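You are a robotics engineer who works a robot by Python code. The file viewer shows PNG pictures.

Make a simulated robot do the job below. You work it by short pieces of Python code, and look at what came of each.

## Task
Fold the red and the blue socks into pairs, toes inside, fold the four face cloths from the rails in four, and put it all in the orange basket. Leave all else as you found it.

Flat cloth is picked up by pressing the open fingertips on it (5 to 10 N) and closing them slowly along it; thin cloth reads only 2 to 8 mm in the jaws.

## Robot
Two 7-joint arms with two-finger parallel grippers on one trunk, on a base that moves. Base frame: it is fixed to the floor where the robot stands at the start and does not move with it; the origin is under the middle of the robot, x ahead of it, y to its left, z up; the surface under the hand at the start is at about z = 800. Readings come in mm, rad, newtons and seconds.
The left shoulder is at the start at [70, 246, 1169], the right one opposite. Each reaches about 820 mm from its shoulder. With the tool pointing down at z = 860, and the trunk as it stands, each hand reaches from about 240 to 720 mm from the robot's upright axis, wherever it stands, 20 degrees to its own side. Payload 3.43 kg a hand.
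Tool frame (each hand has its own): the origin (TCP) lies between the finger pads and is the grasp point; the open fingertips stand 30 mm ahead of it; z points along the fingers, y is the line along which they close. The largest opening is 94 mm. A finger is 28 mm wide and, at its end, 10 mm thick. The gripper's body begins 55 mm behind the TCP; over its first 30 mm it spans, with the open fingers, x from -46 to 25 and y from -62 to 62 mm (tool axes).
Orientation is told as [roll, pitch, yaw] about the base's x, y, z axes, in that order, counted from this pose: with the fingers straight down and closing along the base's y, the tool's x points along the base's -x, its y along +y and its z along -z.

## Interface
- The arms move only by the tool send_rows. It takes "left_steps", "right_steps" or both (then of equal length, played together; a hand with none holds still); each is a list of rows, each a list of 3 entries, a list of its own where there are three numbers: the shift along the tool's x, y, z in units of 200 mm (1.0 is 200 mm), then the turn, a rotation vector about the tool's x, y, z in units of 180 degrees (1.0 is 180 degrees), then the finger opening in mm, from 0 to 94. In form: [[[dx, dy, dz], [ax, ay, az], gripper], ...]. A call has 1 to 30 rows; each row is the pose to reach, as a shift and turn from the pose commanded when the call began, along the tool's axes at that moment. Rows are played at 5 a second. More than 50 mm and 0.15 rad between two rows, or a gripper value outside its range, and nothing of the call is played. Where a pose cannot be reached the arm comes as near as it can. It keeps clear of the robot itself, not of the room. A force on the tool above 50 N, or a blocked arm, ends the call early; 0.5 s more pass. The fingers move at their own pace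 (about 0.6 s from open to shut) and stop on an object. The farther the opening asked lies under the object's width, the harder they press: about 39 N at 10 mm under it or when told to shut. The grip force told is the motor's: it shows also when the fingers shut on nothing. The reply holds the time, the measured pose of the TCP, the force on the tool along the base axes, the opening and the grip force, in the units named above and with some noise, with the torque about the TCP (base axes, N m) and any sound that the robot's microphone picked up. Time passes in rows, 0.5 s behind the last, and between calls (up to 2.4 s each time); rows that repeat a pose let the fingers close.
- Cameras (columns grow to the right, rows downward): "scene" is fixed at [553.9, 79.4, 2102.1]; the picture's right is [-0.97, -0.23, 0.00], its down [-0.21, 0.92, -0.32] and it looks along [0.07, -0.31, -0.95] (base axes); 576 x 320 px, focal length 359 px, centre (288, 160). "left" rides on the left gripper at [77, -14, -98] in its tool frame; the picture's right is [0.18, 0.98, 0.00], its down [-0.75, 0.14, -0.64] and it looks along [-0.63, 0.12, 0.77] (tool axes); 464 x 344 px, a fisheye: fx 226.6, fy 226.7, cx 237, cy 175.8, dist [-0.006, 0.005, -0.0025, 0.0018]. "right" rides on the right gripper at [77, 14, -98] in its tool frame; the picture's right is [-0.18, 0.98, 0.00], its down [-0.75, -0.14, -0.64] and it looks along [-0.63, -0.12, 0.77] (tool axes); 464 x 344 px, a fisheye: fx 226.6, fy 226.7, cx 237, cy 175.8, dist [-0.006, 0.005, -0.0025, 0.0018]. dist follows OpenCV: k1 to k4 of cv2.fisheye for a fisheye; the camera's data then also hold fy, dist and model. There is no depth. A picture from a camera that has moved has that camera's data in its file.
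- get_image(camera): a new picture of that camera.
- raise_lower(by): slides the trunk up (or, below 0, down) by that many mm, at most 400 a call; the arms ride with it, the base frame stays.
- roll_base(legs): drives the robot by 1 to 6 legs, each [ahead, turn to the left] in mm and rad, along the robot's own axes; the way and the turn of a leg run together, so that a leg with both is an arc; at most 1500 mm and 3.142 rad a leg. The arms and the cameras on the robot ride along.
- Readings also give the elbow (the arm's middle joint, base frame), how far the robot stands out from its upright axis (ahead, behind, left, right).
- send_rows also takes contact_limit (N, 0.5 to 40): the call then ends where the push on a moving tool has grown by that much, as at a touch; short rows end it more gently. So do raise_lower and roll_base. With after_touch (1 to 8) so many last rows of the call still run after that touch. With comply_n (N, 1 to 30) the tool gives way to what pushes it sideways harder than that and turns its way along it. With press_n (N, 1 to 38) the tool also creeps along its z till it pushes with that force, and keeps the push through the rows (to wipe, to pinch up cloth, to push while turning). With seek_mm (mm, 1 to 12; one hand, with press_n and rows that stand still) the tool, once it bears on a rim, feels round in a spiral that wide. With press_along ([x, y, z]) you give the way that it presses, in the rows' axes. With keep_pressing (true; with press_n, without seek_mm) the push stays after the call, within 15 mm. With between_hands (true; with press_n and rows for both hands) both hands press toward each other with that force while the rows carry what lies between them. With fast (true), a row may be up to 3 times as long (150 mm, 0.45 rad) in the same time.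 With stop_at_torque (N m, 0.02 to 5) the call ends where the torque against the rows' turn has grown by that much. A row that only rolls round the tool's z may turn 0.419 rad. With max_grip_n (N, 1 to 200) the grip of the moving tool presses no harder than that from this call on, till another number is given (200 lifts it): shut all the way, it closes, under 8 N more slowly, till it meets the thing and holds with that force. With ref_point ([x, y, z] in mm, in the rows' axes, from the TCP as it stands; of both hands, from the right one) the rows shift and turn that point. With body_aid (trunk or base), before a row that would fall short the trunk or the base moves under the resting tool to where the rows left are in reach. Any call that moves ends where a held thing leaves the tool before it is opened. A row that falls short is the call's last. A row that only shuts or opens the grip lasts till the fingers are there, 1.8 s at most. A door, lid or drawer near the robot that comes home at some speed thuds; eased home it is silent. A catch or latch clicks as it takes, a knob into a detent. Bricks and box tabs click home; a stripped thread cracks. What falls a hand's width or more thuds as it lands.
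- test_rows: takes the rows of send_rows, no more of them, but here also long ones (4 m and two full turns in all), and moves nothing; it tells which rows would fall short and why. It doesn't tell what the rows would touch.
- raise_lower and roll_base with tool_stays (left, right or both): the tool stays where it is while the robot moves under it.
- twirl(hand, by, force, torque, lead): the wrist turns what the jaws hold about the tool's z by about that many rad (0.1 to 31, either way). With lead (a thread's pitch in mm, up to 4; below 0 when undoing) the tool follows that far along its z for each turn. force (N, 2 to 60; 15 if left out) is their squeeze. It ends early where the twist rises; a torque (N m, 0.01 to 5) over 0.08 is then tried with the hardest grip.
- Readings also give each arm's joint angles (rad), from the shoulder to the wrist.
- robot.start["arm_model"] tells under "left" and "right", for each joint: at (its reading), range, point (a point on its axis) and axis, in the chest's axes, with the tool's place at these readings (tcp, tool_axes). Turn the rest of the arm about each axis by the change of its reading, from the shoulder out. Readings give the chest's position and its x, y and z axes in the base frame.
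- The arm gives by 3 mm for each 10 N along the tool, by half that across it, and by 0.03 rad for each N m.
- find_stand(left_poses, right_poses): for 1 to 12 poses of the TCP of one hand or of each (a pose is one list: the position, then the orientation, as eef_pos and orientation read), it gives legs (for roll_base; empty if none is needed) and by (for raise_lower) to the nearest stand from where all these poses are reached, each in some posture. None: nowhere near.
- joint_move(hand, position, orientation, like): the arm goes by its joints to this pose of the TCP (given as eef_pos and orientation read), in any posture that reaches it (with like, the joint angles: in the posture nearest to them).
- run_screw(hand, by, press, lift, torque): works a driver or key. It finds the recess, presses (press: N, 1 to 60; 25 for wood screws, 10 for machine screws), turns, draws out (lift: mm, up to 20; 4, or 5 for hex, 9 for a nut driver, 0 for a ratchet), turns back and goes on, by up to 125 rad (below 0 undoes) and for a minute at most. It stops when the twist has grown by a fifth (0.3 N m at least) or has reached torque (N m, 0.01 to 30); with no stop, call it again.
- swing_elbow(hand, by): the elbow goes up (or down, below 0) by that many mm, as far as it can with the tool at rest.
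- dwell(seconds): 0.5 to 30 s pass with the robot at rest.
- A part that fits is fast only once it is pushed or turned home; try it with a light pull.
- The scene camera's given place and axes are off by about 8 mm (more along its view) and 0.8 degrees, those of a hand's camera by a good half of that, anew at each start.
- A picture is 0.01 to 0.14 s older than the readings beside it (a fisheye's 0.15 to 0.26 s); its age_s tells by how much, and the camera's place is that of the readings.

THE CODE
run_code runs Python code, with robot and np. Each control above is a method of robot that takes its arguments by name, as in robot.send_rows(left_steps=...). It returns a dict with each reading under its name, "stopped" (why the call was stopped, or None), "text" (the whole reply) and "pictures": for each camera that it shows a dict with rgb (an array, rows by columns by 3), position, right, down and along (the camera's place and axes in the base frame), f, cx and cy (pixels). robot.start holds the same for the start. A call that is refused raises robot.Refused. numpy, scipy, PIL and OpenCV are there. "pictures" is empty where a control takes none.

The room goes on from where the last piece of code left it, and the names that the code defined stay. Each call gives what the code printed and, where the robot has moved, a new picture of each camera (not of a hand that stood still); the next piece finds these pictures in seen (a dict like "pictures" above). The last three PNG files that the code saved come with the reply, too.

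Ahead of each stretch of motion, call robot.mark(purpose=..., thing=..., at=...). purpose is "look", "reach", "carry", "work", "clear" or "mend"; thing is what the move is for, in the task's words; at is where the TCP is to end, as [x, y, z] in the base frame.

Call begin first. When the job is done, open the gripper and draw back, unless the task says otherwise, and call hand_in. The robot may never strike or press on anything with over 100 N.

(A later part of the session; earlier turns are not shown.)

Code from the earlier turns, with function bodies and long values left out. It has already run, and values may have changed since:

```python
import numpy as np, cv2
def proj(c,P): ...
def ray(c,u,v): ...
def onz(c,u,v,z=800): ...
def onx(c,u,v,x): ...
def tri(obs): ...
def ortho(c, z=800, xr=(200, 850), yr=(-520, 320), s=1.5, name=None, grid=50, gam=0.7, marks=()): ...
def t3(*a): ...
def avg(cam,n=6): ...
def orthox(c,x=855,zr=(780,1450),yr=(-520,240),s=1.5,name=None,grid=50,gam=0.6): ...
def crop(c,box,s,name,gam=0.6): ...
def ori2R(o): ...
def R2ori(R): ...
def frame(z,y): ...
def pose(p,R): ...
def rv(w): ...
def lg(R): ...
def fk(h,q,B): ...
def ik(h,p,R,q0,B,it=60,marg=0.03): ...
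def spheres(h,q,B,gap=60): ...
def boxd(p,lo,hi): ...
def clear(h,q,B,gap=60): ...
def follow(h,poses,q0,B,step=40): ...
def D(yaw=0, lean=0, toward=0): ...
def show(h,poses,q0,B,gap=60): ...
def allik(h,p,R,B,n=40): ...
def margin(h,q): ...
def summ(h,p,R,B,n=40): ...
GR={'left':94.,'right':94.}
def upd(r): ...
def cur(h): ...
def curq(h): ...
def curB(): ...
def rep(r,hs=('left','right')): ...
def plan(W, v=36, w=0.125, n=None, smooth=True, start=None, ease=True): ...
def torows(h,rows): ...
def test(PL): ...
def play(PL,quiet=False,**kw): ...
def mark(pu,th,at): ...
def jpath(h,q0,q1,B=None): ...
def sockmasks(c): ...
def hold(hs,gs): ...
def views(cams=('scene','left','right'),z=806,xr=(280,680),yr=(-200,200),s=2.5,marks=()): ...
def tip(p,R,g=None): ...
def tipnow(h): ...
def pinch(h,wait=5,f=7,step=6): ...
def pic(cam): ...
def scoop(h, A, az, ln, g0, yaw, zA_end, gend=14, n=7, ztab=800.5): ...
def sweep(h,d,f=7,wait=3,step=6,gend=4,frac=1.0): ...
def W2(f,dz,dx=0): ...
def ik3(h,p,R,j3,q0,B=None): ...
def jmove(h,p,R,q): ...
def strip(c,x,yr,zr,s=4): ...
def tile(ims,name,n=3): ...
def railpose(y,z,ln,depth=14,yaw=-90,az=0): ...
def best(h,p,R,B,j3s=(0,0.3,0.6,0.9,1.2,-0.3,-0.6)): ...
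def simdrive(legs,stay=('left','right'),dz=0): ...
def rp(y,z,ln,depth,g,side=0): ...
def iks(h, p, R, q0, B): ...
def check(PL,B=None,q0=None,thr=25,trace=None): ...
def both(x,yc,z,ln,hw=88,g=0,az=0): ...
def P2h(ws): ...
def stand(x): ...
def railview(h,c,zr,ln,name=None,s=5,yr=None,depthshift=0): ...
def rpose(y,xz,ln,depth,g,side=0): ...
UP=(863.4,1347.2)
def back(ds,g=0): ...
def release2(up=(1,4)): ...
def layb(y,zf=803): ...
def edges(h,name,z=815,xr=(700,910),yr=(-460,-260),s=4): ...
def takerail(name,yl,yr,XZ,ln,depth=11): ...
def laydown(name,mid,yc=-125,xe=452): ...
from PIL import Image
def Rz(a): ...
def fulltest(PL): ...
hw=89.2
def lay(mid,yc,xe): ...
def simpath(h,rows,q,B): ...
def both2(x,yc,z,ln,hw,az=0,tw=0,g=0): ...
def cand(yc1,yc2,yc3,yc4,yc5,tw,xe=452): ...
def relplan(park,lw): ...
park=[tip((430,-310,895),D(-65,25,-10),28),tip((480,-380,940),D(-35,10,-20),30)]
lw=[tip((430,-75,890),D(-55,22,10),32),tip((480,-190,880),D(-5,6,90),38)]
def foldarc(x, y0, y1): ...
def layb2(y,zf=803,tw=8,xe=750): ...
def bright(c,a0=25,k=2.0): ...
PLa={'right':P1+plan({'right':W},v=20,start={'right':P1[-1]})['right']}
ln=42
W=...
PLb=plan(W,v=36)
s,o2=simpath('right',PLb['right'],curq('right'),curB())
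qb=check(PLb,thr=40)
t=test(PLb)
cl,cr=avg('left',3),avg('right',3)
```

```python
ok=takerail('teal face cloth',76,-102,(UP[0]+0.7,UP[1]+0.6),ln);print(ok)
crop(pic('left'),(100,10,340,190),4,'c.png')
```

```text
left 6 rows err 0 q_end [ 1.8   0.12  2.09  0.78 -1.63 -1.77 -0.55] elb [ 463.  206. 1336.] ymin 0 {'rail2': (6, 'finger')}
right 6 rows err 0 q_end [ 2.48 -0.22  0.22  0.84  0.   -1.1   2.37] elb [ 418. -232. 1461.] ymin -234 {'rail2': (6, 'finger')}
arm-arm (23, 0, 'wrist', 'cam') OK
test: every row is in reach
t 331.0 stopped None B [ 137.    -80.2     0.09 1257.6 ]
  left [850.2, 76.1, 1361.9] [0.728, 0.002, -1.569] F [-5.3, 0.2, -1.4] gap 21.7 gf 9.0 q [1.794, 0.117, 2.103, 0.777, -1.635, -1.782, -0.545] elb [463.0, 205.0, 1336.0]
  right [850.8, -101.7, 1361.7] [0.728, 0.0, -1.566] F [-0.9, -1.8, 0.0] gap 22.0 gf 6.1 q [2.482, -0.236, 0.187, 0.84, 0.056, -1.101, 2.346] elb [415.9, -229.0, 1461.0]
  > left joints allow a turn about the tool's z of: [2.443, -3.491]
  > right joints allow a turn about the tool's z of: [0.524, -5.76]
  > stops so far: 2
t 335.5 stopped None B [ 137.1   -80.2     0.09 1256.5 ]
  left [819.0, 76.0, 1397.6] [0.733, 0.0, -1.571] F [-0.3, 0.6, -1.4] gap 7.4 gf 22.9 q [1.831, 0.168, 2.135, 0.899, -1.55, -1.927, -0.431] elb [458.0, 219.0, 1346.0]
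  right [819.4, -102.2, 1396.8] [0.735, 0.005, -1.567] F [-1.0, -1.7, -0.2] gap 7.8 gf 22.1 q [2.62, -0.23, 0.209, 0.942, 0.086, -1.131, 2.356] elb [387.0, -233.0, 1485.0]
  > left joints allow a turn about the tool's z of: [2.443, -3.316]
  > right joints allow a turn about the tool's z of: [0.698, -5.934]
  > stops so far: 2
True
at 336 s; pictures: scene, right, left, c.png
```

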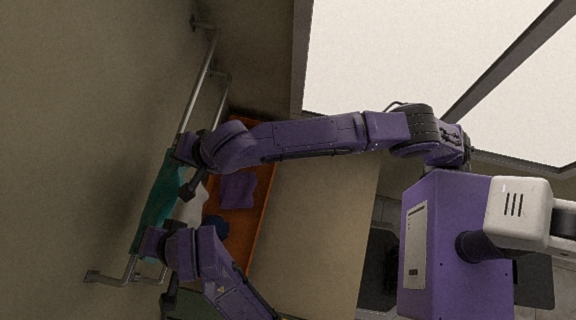

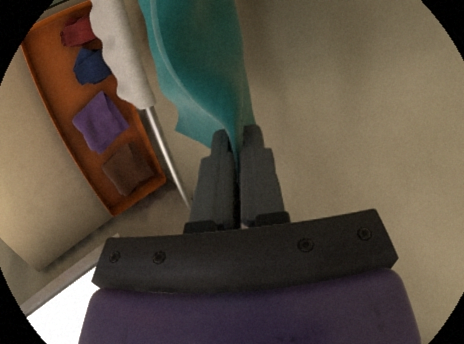

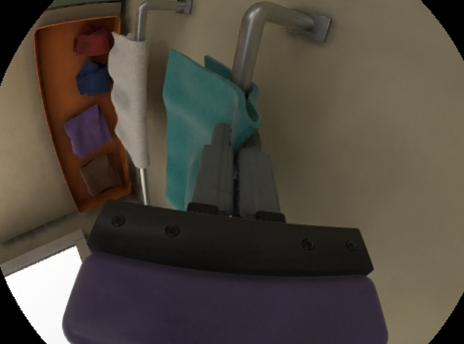

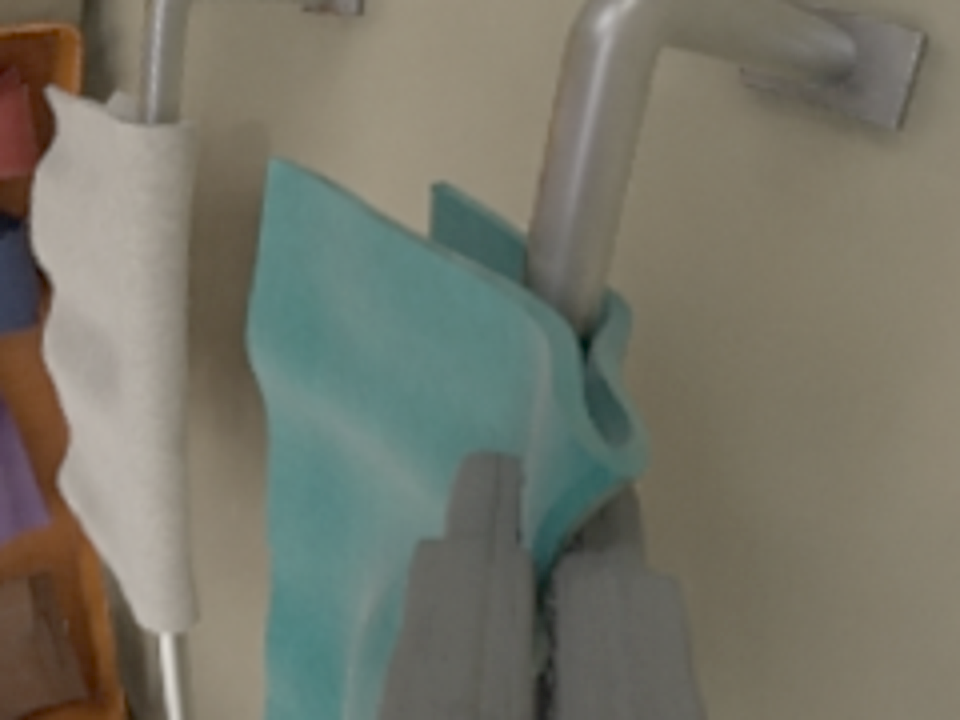

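```python
legs=[[-100,0],[-35,-0.24]]
B,Q=simdrive(legs,stay=())
S={h:(*fk(h,Q[h],B)[:2],0) for h in GR}
for h in GR: print(h,(S[h][0]+30*S[h][1][:,2]).round())
def cand2(pre,ys,tw,xe=452,az=0):
    return [both2(*p[:4],hw,p[4],p[5]) for p in pre]+[both2(668,ys[0],1080,39,hw,az,tw*.7),both2(xe+165,ys[1],960,40,hw,az,tw),both2(xe+105,ys[2],887,40,hw,az,tw*.7),both2(xe+35,ys[3],833,40,hw,az,tw*.25),both2(xe,ys[4],812,40,hw,az)]
hw=90.2
for tw,ys in ((17,(-165,-138,-128,-122,-120)),(22,(-165,-138,-128,-122,-120)),(20,(-175,-150,-136,-127,-125))):
    ws=cand2([(700,-180,1240,41,-7,tw*.45)],ys,tw)
    PL=plan(P2h(ws),v=30,start=S)
    s,o=simpath('right',PL['right'],Q['right'],B);print(tw,s,len(o))
    print('   j6',np.round([x[4][5] for x in o],2));print('   j2',np.round([x[4][1] for x in o],2));print('   j5',np.round([x[4][4] for x in o],2))
    check(PL,B=B,q0=Q,thr=40)
```

```text
left [ 1.83  0.17  2.13  0.9  -1.55 -1.93 -0.43] [ 701.  -98. 1399.] elb [ 385.  127. 1346.]
right [ 2.62 -0.23  0.21  0.94  0.09 -1.13  2.36] [ 660. -272. 1397.] elb [ 209. -295. 1485.]
[   2.6   -88.05   -0.15 1256.5 ] {'left err': (0,), 'left rail2': (32, 'finger'), 'right err': (0,), 'right rail2': (31, 'finger')}
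left [ 721. -103. 1376.]
right [ 680. -277. 1375.]
17 jump 0.17 err 0 elbY -343 wall 71 j2min -0.37 24
   j6 [-1.09 -0.99 -0.88 -0.78 -0.69 -0.6  -0.52 -0.45 -0.38 -0.31 -0.24 -0.16 -0.07  0.03  0.12  0.21  0.3   0.39  0.48  0.58  0.69  0.81  0.92  0.97]
   j2 [-0.22 -0.21 -0.19 -0.17 -0.15 -0.13 -0.12 -0.11 -0.1  -0.09 -0.09 -0.1  -0.12 -0.14 -0.17 -0.22 -0.29 -0.34 -0.37 -0.35 -0.34 -0.33 -0.31 -0.28]
   j5 [ 0.07  0.04  0.02 -0.01 -0.04 -0.07 -0.09 -0.12 -0.15 -0.18 -0.21 -0.23 -0.25 -0.27 -0.29 -0.28 -0.23 -0.16 -0.06  0.05  0.13  0.17  0.19  0.19]
left 24 rows err 0 q_end [ 0.75  0.73  1.5   2.02 -2.62 -1.66  0.66] elb [ 293.  290. 1083.] ymin 0 {}
right 24 rows err 0 q_end [ 1.85 -0.28  0.34  1.9   0.19  0.97  1.  ] elb [ 318. -294. 1306.] ymin -343 {}
arm-arm (27, 0, 'wrist', 'cam') OK
22 jump 0.16 err 0 elbY -359 wall 55 j2min -0.35 24
   j6 [-1.09 -0.98 -0.87 -0.77 -0.68 -0.6  -0.52 -0.45 -0.38 -0.31 -0.25 -0.17 -0.09  0.    0.09  0.18  0.29  0.39  0.48  0.57  0.68  0.8   0.91  0.97]
   j2 [-0.22 -0.2  -0.18 -0.15 -0.12 -0.1  -0.09 -0.07 -0.06 -0.04 -0.03 -0.03 -0.04 -0.05 -0.07 -0.11 -0.19 -0.26 -0.31 -0.35 -0.34 -0.33 -0.32 -0.29]
   j5 [ 0.07  0.05  0.02 -0.01 -0.04 -0.06 -0.09 -0.12 -0.15 -0.18 -0.21 -0.23 -0.26 -0.28 -0.31 -0.32 -0.28 -0.23 -0.15 -0.04  0.07  0.14  0.18  0.19]
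left 24 rows err 0 q_end [ 0.75  0.73  1.5   2.02 -2.62 -1.66  0.66] elb [ 293.  290. 1083.] ymin 0 {}
right 24 rows err 0 q_end [ 1.85 -0.29  0.34  1.9   0.19  0.97  1.  ] elb [ 317. -292. 1306.] ymin -359 {}
arm-arm (27, 0, 'wrist', 'cam') OK
20 jump 0.16 err 0 elbY -361 wall 53 j2min -0.35 24
   j6 [-1.09 -0.98 -0.88 -0.78 -0.68 -0.6  -0.52 -0.45 -0.38 -0.31 -0.25 -0.16 -0.08  0.01  0.1   0.2   0.3   0.4   0.49  0.58  0.68  0.8   0.91  0.97]
   j2 [-0.22 -0.2  -0.18 -0.16 -0.13 -0.11 -0.1  -0.08 -0.06 -0.04 -0.02 -0.02 -0.03 -0.05 -0.07 -0.11 -0.19 -0.27 -0.32 -0.35 -0.34 -0.33 -0.32 -0.29]
   j5 [ 0.07  0.04  0.02 -0.01 -0.04 -0.07 -0.09 -0.12 -0.15 -0.18 -0.22 -0.24 -0.27 -0.29 -0.32 -0.32 -0.29 -0.23 -0.15 -0.04  0.07  0.13  0.17  0.18]
left 24 rows err 0 q_end [ 0.77  0.71  1.49  2.01 -2.61 -1.67  0.68] elb [ 296.  285. 1083.] ymin 0 {}
right 24 rows err 0 q_end [ 1.86 -0.29  0.32  1.91  0.18  0.97  1.02] elb [ 317. -293. 1307.] ymin -361 {}
arm-arm (27, 0, 'wrist', 'cam') OK
at 336 s; pictures: none, as the robot has not moved
```

```python
mark('carry','teal face cloth',(433,-125,835))
r=robot.roll_base(legs=legs);rep(r)
crop(pic('left'),(100,10,340,190),4,'c.png')
```

```text
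t 338.6 stopped None B [   3.9   -87.5    -0.15 1256.5 ]
  left [703.8, -95.3, 1396.5] [0.731, -0.002, -1.805] F [-0.2, 0.7, -1.7] gap 7.4 gf 22.9 q [1.831, 0.169, 2.131, 0.899, -1.548, -1.925, -0.429] elb [385.0, 128.0, 1346.0]
  right [662.8, -268.3, 1396.8] [0.735, 0.002, -1.801] F [-1.9, -1.8, -0.6] gap 7.8 gf 22.0 q [2.616, -0.232, 0.209, 0.935, 0.087, -1.136, 2.356] elb [211.0, -295.0, 1485.0]
  > stops so far: 2
at 339 s; pictures: scene, right, left, c.png
```

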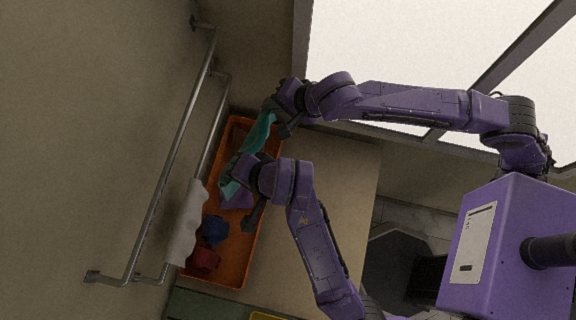

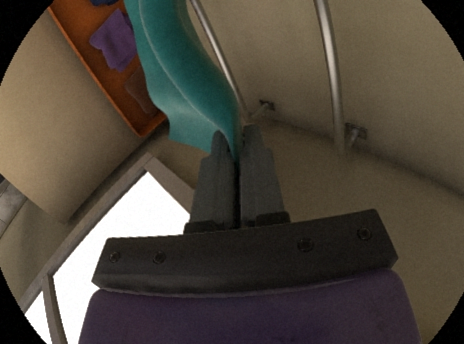

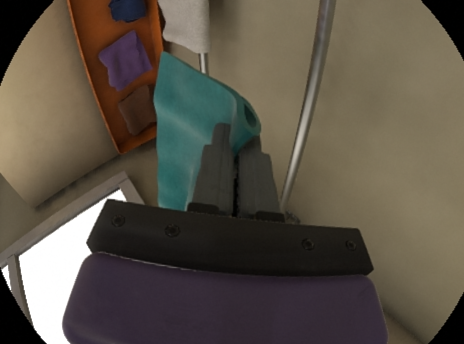

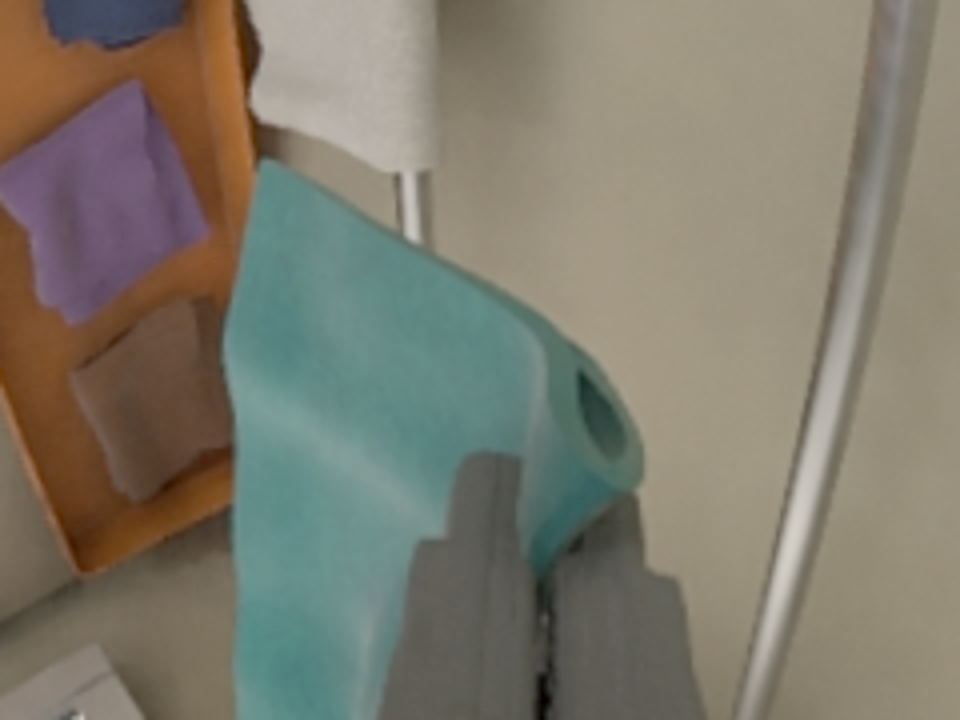

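```python
hw=np.linalg.norm(tipnow('left')-tipnow('right'))/2+1.2;print(hw)
tw=21
ws=cand2([(700,-178,1240,41,-7,tw*.45)],(-168,-143,-132,-126,-125),tw)
PL=plan(P2h(ws),v=30)
s,o=simpath('right',PL['right'],curq('right'),curB());print(s)
qe=check(PL,thr=40);t=test(PL)
if 'every' in t and qe['ok'] and max(x[0] for x in o)<0.2:
    r=play(PL)
crop(pic('left'),(150,30,380,200),4,'c.png')
```

```text
90.01146317963386
jump 0.15 err 0 elbY -358 wall 56 j2min -0.35
left 24 rows err 0 q_end [ 0.77  0.7   1.49  2.01 -2.61 -1.67  0.68] elb [ 296.  285. 1082.] ymin 0 {}
right 24 rows err 0 q_end [ 1.86 -0.28  0.32  1.92  0.17  0.97  1.03] elb [ 319. -292. 1307.] ymin -358 {}
arm-arm (26, 0, 'wrist', 'cam') OK
test: every row is in reach
t 344.6 stopped None B [   3.3   -88.1    -0.15 1256.8 ]
  left [432.6, -35.0, 835.5] [0.7, 0.005, -1.571] F [0.5, 0.0, -0.5] gap 7.4 gf 22.4 q [0.766, 0.703, 1.489, 2.009, -2.609, -1.681, 0.675] elb [295.0, 284.1, 1082.0]
  right [431.4, -215.7, 835.3] [0.702, 0.0, -1.573] F [-1.7, -1.5, 0.0] gap 7.8 gf 21.8 q [1.836, -0.23, 0.353, 1.92, 0.159, 1.005, 0.956] elb [321.0, -308.0, 1303.1]
  > left joints allow a turn about the tool's z of: [4.712, -2.618]
  > right joints allow a turn about the tool's z of: [4.363, -0.349]
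  > stops so far: 2
at 345 s; pictures: scene, right, left, c.png
```

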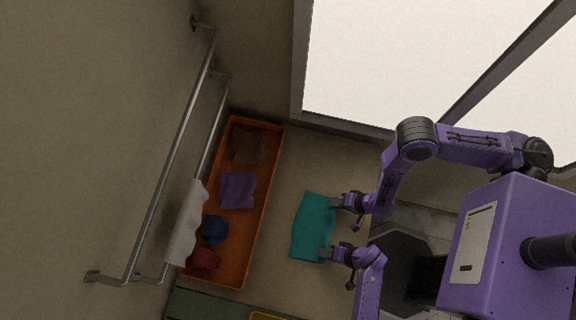

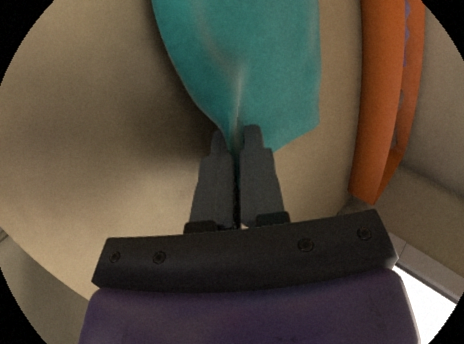

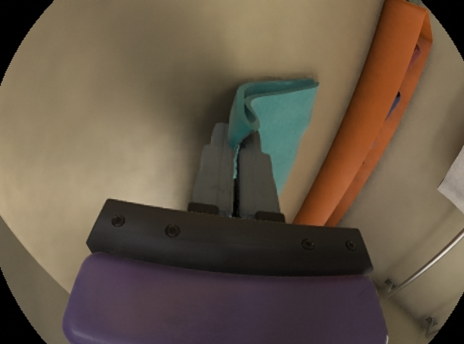

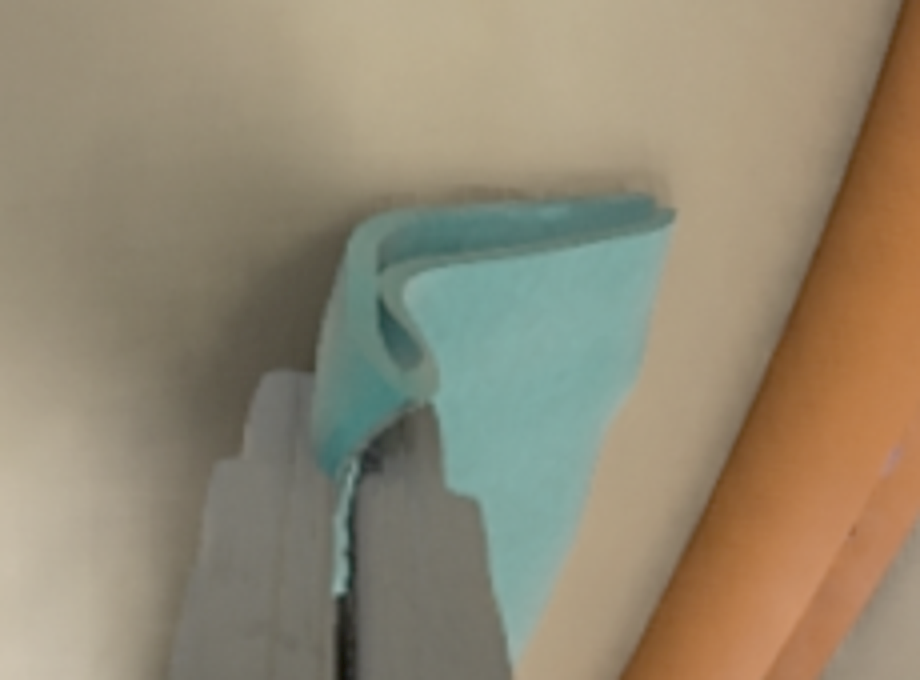

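```python
PL=relplan(park,lw)
s,o=simpath('right',PL['right'],curq('right'),curB());print(s,[(round(x[4][1],2),round(x[4][4],2)) for x in o if abs(x[4][5])<.12])
s2,o2=simpath('left',PL['left'],curq('left'),curB());print(s2)
qe=check(PL,thr=40);t=test(PL)
if 'every' in t and qe['ok'] and max(x[0] for x in o)<0.2:
    mark('clear','teal face cloth',PL['left'][-1][0]);r=play(PL)
c=pic('left');ortho(c,z=806,xr=(360,660),yr=(-300,60),s=3,name='o.png',grid=20,gam=0.7)
```

```text
jump 0.14 err 0 elbY -332 wall 25 j2min -0.22 [(np.float64(-0.16), np.float64(0.4)), (np.float64(-0.17), np.float64(0.39))]
jump 0.13 err 0 elbY 81 wall 206 j2min -0.02
left 18 rows err 0 q_end [ 0.81 -0.02  2.12  1.26 -1.68 -2.3   1.88] elb [ 321.   81. 1068.] ymin 0 {}
right 18 rows err 0 q_end [ 2.35 -0.18 -0.01  1.87  0.34 -0.37  0.46] elb [ 264. -324. 1437.] ymin -332 {'frame': (25, 'body')}
arm-arm (26, 4, 'wrist', 'cam') OK
test: every row is in reach
t 348.6 stopped None B [   3.3   -88.4    -0.15 1256.6 ]
  left [479.5, -193.6, 910.5] [0.101, 0.012, -0.084] F [0.1, 0.1, 0.5] gap 37.2 gf 0.1 q [0.824, -0.014, 2.096, 1.264, -1.656, -2.293, 1.887] elb [324.0, 83.0, 1071.0]
  right [476.3, -377.5, 968.9] [0.044, -0.162, -0.616] F [0.5, -0.1, -0.7] gap 30.7 gf 0.1 q [2.349, -0.211, -0.03, 1.857, 0.436, -0.398, 0.4] elb [265.0, -316.0, 1434.9]
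  > left joints allow a turn about the tool's z of: [4.887, -1.047]
  > right joints allow a turn about the tool's z of: [0.698, -4.712]
  > stops so far: 2
at 349 s; pictures: scene, right, left, o.png
```

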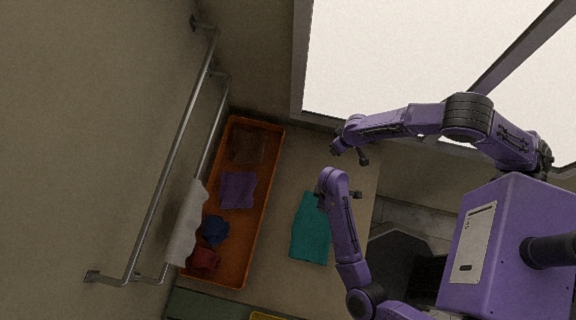

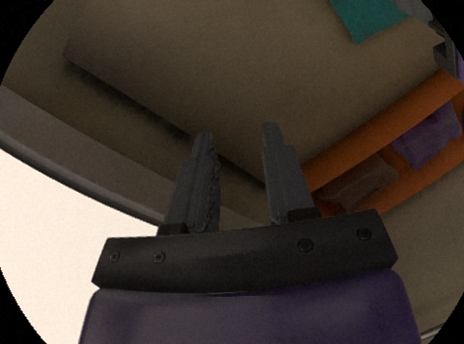

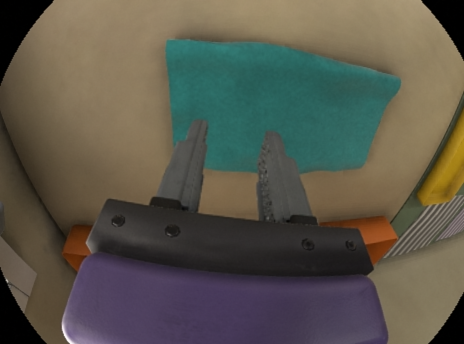

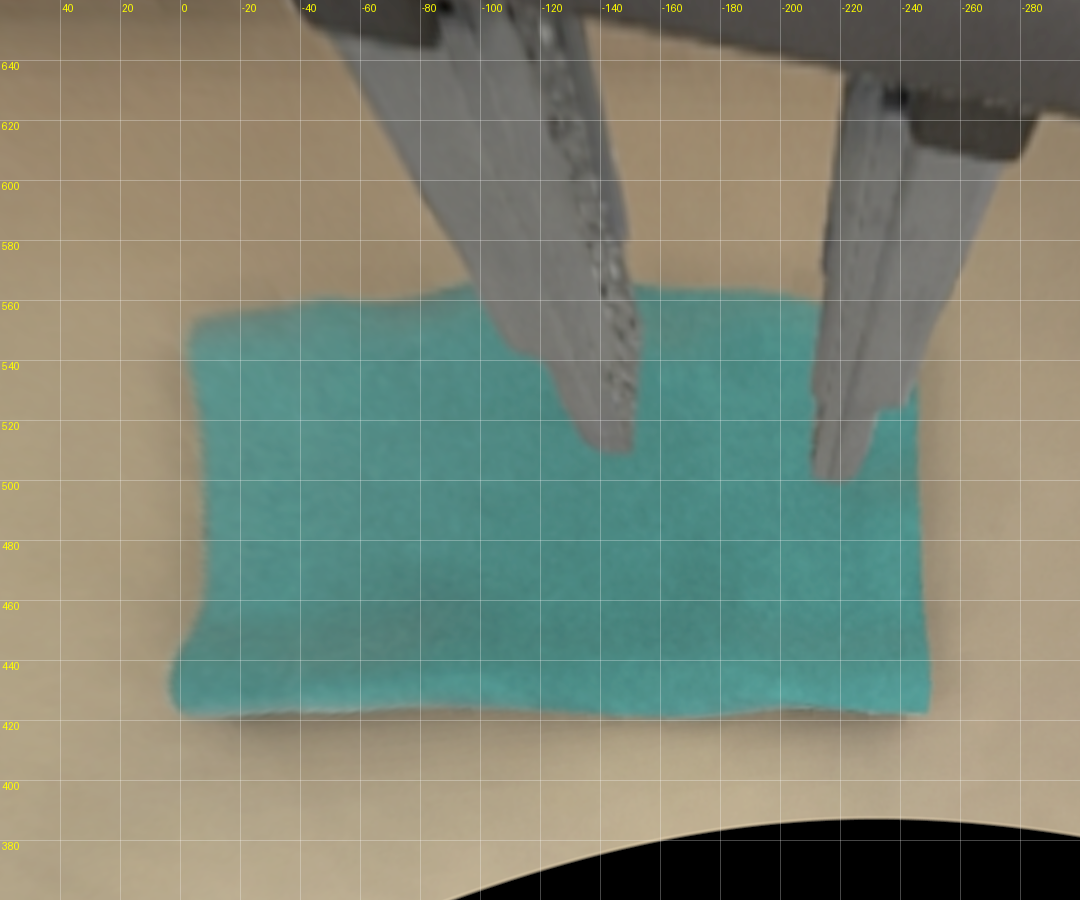

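```python
R=D(0,9,90)
PL=plan({'left':[tip((490,-228,838),R,37),tip((491,-232,808),R,37)]},v=22)
print(simpath('left',PL['left'],curq('left'),curB())[0])
qe=check(PL);t=test(PL)
if 'every' in t and qe['ok']:
    mark('reach','teal face cloth',PL['left'][-1][0]);r=play(PL,quiet=True)
    if not r['stopped']:
        r=sweep('left',(0,1,0),wait=5)
crop(pic('left'),(130,60,330,210),5,'c.png')
```

```text
jump 0.14 err 0 elbY 8 wall 156 j2min -0.28
left 6 rows err 0 q_end [ 0.91 -0.28  1.98  0.69 -1.89 -1.88  1.66] elb [ 311.    8. 1099.] ymin 0 {}
arm-arm (-6, 4, 'fore', 'body') OK
test: every row is in reach
touch [ 491.27 -231.21  804.27] [1.0, -1.3, 5.8]
t 353.2 stopped None B [   2.7   -88.2    -0.15 1256.7 ]
  left [491.3, -221.3, 836.3] [0.157, -0.007, -0.009] F [0.3, -3.6, 7.4] gap 6.2 gf 11.0 q [0.878, -0.204, 1.977, 0.81, -1.881, -1.922, 1.689] elb [315.0, 28.0, 1088.0]
  > left joints allow a turn about the tool's z of: [4.712, -1.222]
  > stops so far: 2
tip [ 491.55 -216.61  806.67]
at 353 s; pictures: scene, left, c.png
```

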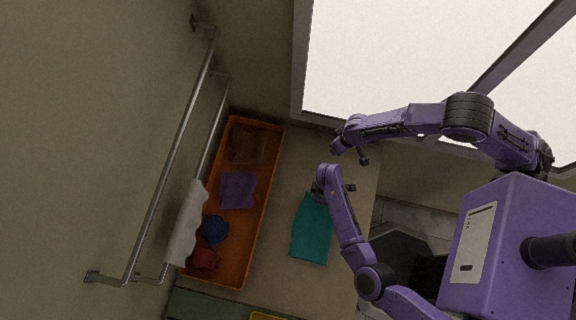

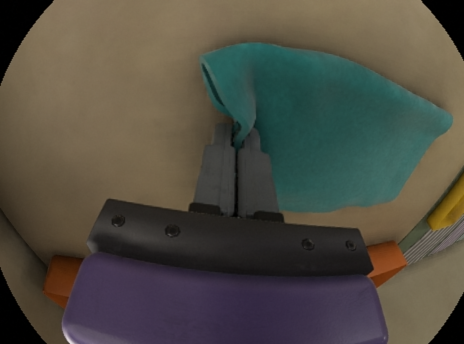

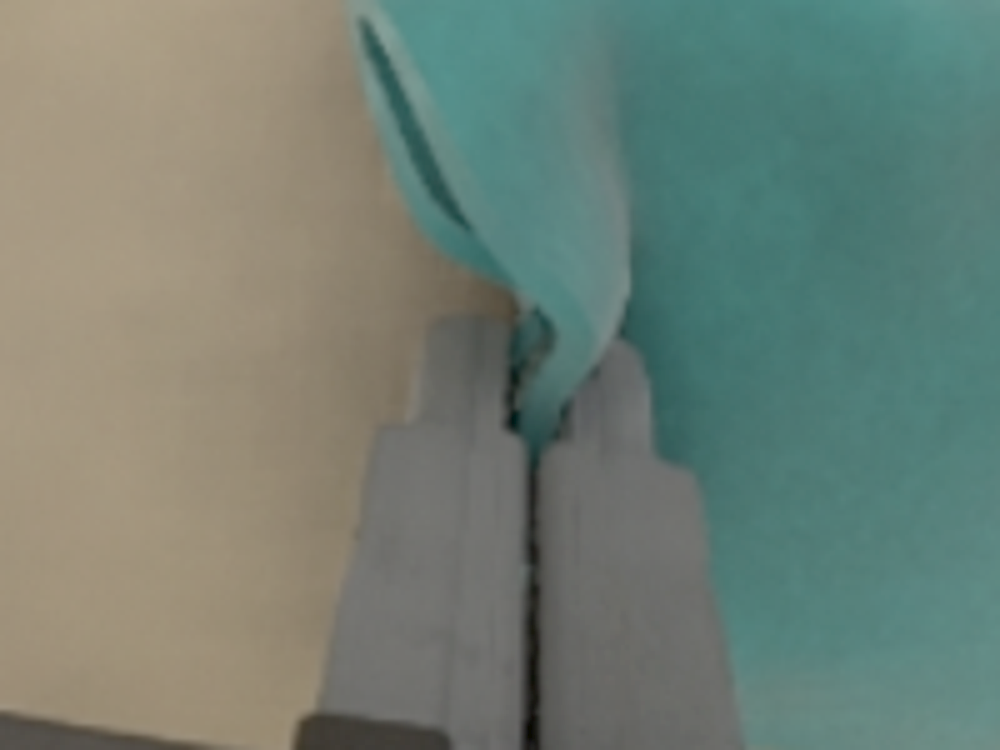

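```python
ws=foldarc(491,-216,-9);ws[-1]=tip((491,-9,829),D(0,50,-90),0);ws[-2]=tip((491,-22,842),D(0,48,-90),0)
PL=plan({'left':ws},v=22)
qe=check(PL,thr=30);t=test(PL)
if 'every' in t and qe['ok']:
    mark('work','teal face cloth',ws[-1][0]);r=play({'left':PL['left'][:6]})
crop(pic('left'),(100,0,400,220),4,'c.png')
```

```text
left 15 rows err 0 q_end [ 0.32  0.85  2.4   1.6  -1.12 -1.08  0.54] elb [ 222.  336. 1068.] ymin 0 {}
arm-arm (16, 0, 'fore', 'body') OK
test: every row is in reach
t 355.1 stopped None B [   3.6   -89.2    -0.15 1256.8 ]
  left [491.2, -139.8, 906.8] [-0.194, 0.004, 0.009] F [0.4, 0.2, -0.7] gap 4.3 gf 39.0 q [0.735, 0.321, 2.149, 1.571, -1.66, -1.908, 1.717] elb [318.0, 183.0, 1058.0]
  > left joints allow a turn about the tool's z of: [4.712, -1.396]
  > stops so far: 2
at 355 s; pictures: scene, left, c.png
```

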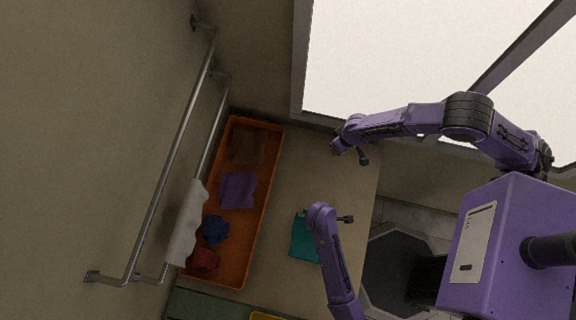

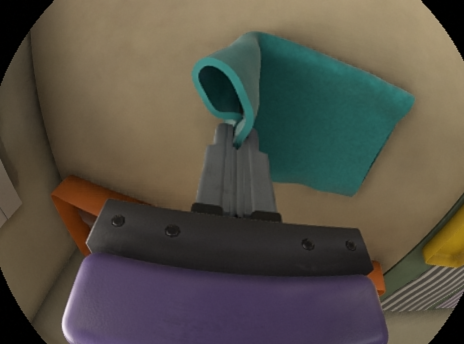

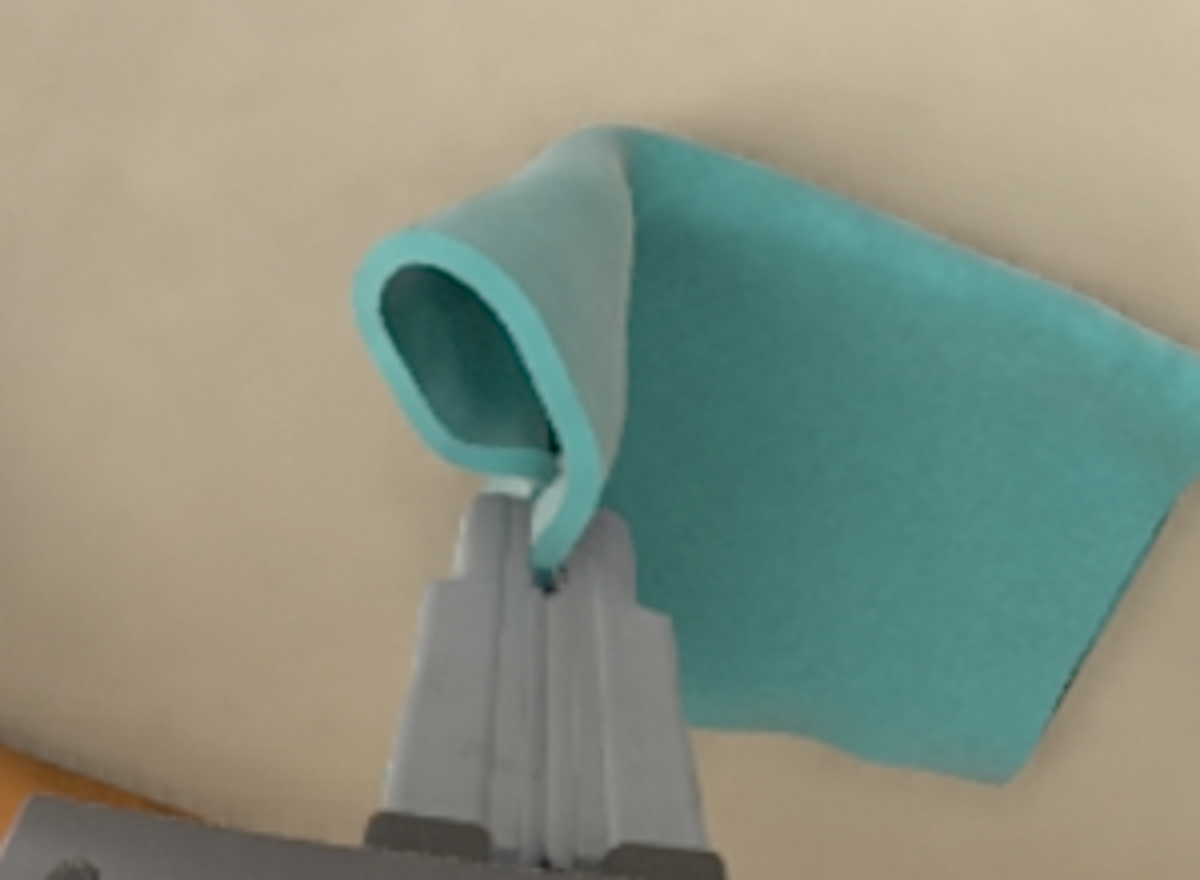

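```python
crop(bright(avg('scene',16),15,1.8),(275,185,355,275),10,'c.png')
crop(bright(avg('right',4),10,1.8),(300,0,464,110),6,'c2.png')
crop(avg('left',6),(185,85,285,185),10,'c3.png')
```

```text
at 356 s; pictures: c.png, c2.png, c3.png
```

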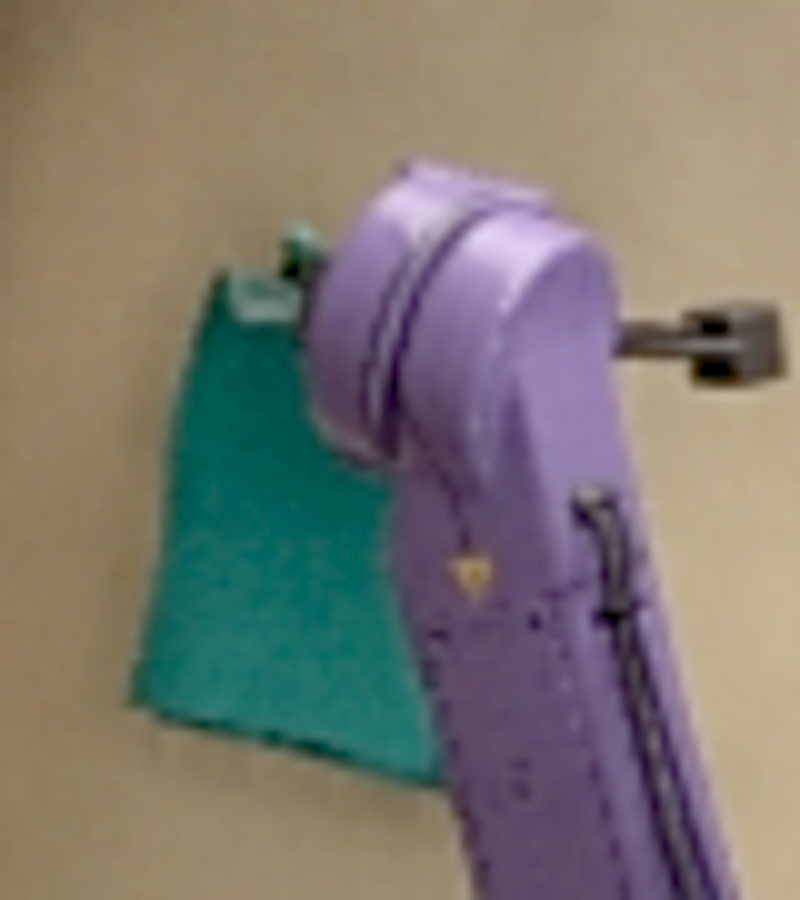

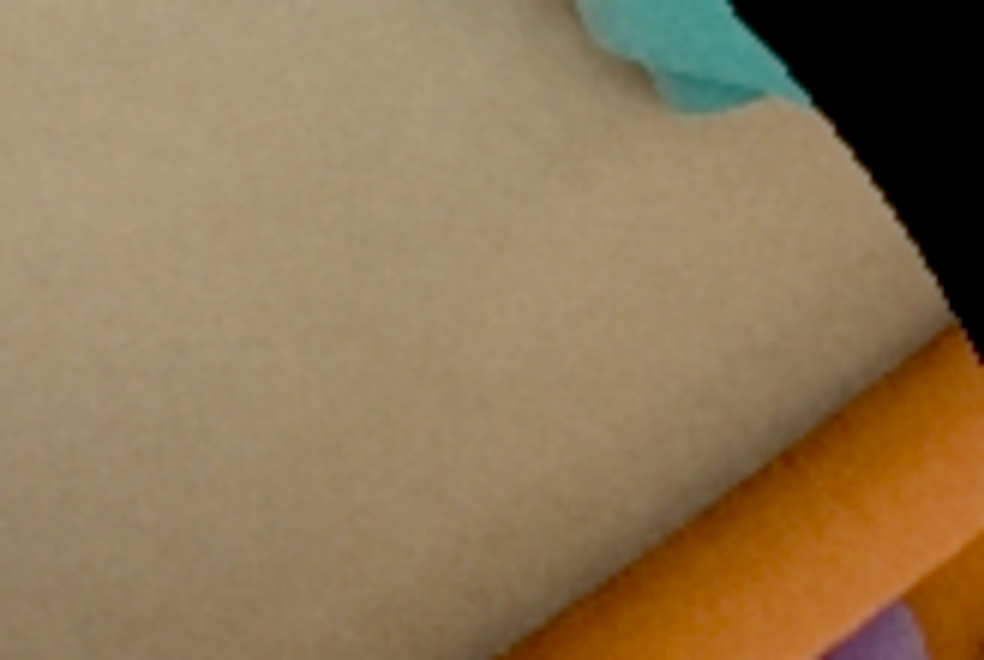

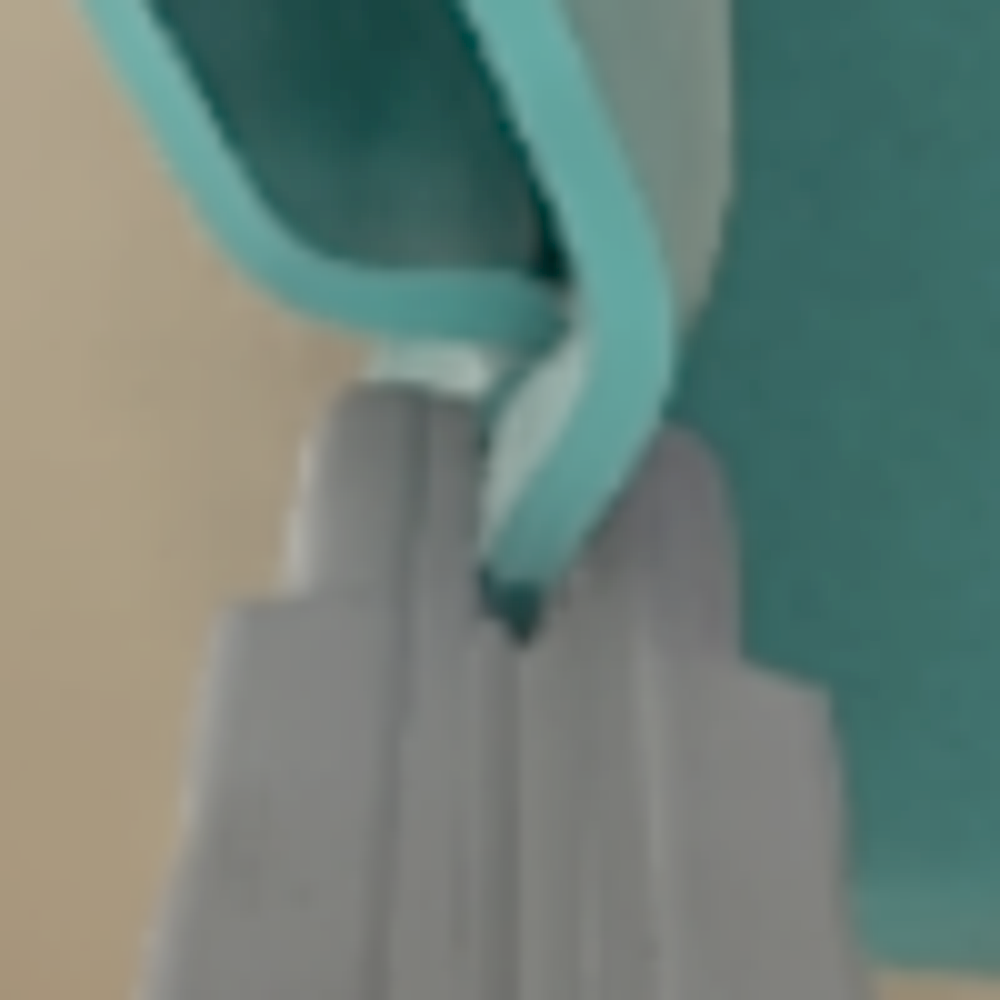

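```python
r=play({'left':PL['left'][6:]})
c=pic('left');crop(c,(60,0,400,230),3,'c.png')
ortho(avg('scene',8),z=812,xr=(380,620),yr=(-200,60),s=3.5,name='o2.png',grid=20,gam=0.6)
```

```text
t 357.9 stopped None B [   3.3   -88.     -0.15 1256.9 ]
  left [491.5, 15.2, 847.9] [-0.88, 0.002, -0.002] F [-0.1, 1.2, -2.2] gap 4.3 gf 38.9 q [0.48, 0.941, 2.155, 1.593, -0.986, -0.948, 0.445] elb [242.0, 347.0, 1095.0]
  > left joints allow a turn about the tool's z of: [3.491, -3.84]
  > stops so far: 2
at 358 s; pictures: scene, left, c.png, o2.png
```

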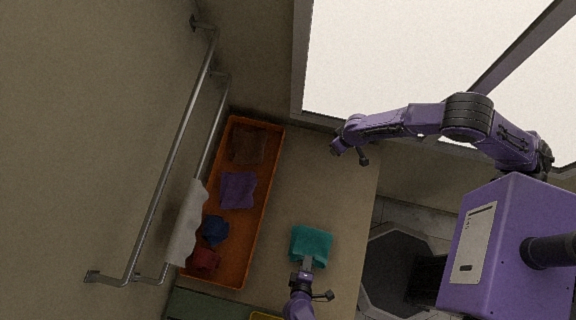

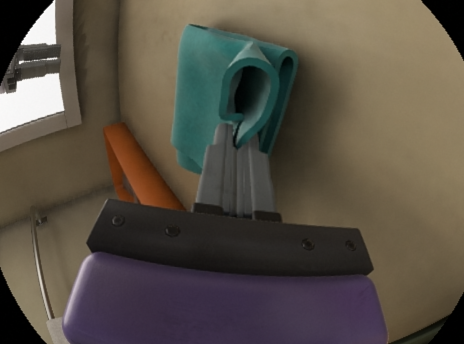

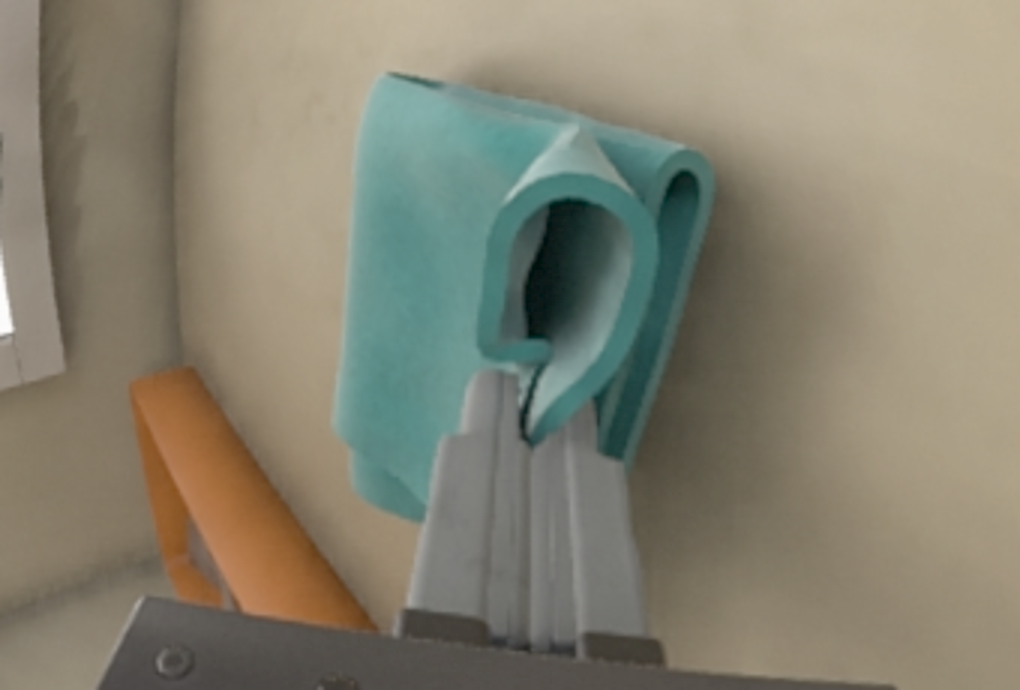

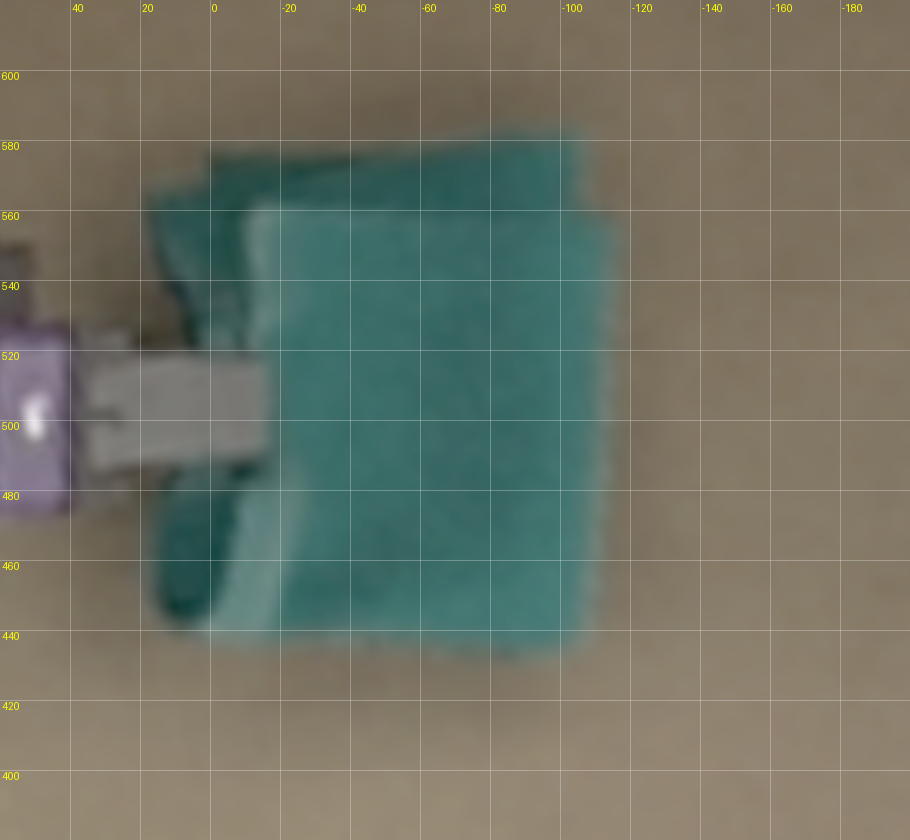

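```python
def handover(A):
    p=tipnow('left');R=cur('left')[1]
    P1=[tip(p+[0,0,1],R,16),tip(p+[0,1,3],R,22)]
    P1+=plan({'left':[tip(p+[0,22,8],R,24),tip(p+[0,42,22],R,28)]},v=20,start={'left':P1[-1]},ease=False)['left']
    Rr,p0,rows=scoop('right',A,90,20,52,0,811,gend=20,n=6)
    W={'right':[tip((490,-250,905),D(-15,16,60),45),tip(p0+[0,-12,40],Rr,52)],'left':[tip((505,70,945),D(-30,26,-65),44),tip((560,100,1060),D(-90,25,0),50)]}
    P2=plan(W,v=34,start={'left':P1[-1],'right':(*cur('right'),GR['right'])})
    return {'left':P1+P2['left'],'right':[(*cur('right'),GR['right'])]*len(P1)+P2['right']}
PL=handover((492,-77))
s,o=simpath('right',PL['right'],curq('right'),curB());print(s,simpath('left',PL['left'],curq('left'),curB())[0])
qe=check(PL,thr=40);t=test(PL)
if 'every' in t and qe['ok'] and max(x[0] for x in o)<0.2:
    mark('reach','teal face cloth',PL['right'][-1][0]);r=play(PL)
c=pic('right');ortho(c,z=812,xr=(380,620),yr=(-200,60),s=3.5,name='o.png',grid=20,gam=0.7)
c=avg('left',4);crop(c,(70,80,200,190),8,'c.png');ortho(c,z=818,xr=(380,620),yr=(-200,60),s=3.5,name='o2.png',grid=20,gam=0.7)
```

```text
jump 0.04 err 0 elbY -354 wall 26 j2min -0.25 jump 0.10 err 0 elbY 348 wall 458 j2min 0.94
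left 23 rows err 0 q_end [ 1.02  1.11  2.18  2.11 -1.49 -1.89  0.06] elb [ 281.  371. 1193.] ymin 0 {'table': (39, 'body')}
right 23 rows err 0 q_end [ 1.91 -0.25  0.37  1.38  0.29 -0.54  0.2 ] elb [ 317. -301. 1323.] ymin -354 {'frame': (26, 'body')}
arm-arm (192, 22, 'finger', 'body') OK
test: every row is in reach
t 363.1 stopped None B [   3.2   -87.9    -0.15 1256.4 ]
  left [547.1, 98.8, 1087.4] [0.435, 0.002, -1.573] F [0.0, -0.2, -1.4] gap 50.2 gf 0.0 q [1.077, 1.122, 2.124, 2.11, -1.478, -1.874, 0.058] elb [282.0, 372.0, 1200.0]
  right [491.2, -123.9, 880.9] [0.346, -0.002, 0.0] F [1.2, 0.2, -0.6] gap 50.8 gf 0.1 q [1.918, -0.262, 0.361, 1.388, 0.328, -0.536, 0.178] elb [316.0, -298.0, 1325.0]
  > left joints allow a turn about the tool's z of: [2.967, -2.967]
  > right joints allow a turn about the tool's z of: [0.873, -4.189]
  > stops so far: 2
at 363 s; pictures: scene, right, left, o.png, c.png, o2.png
```

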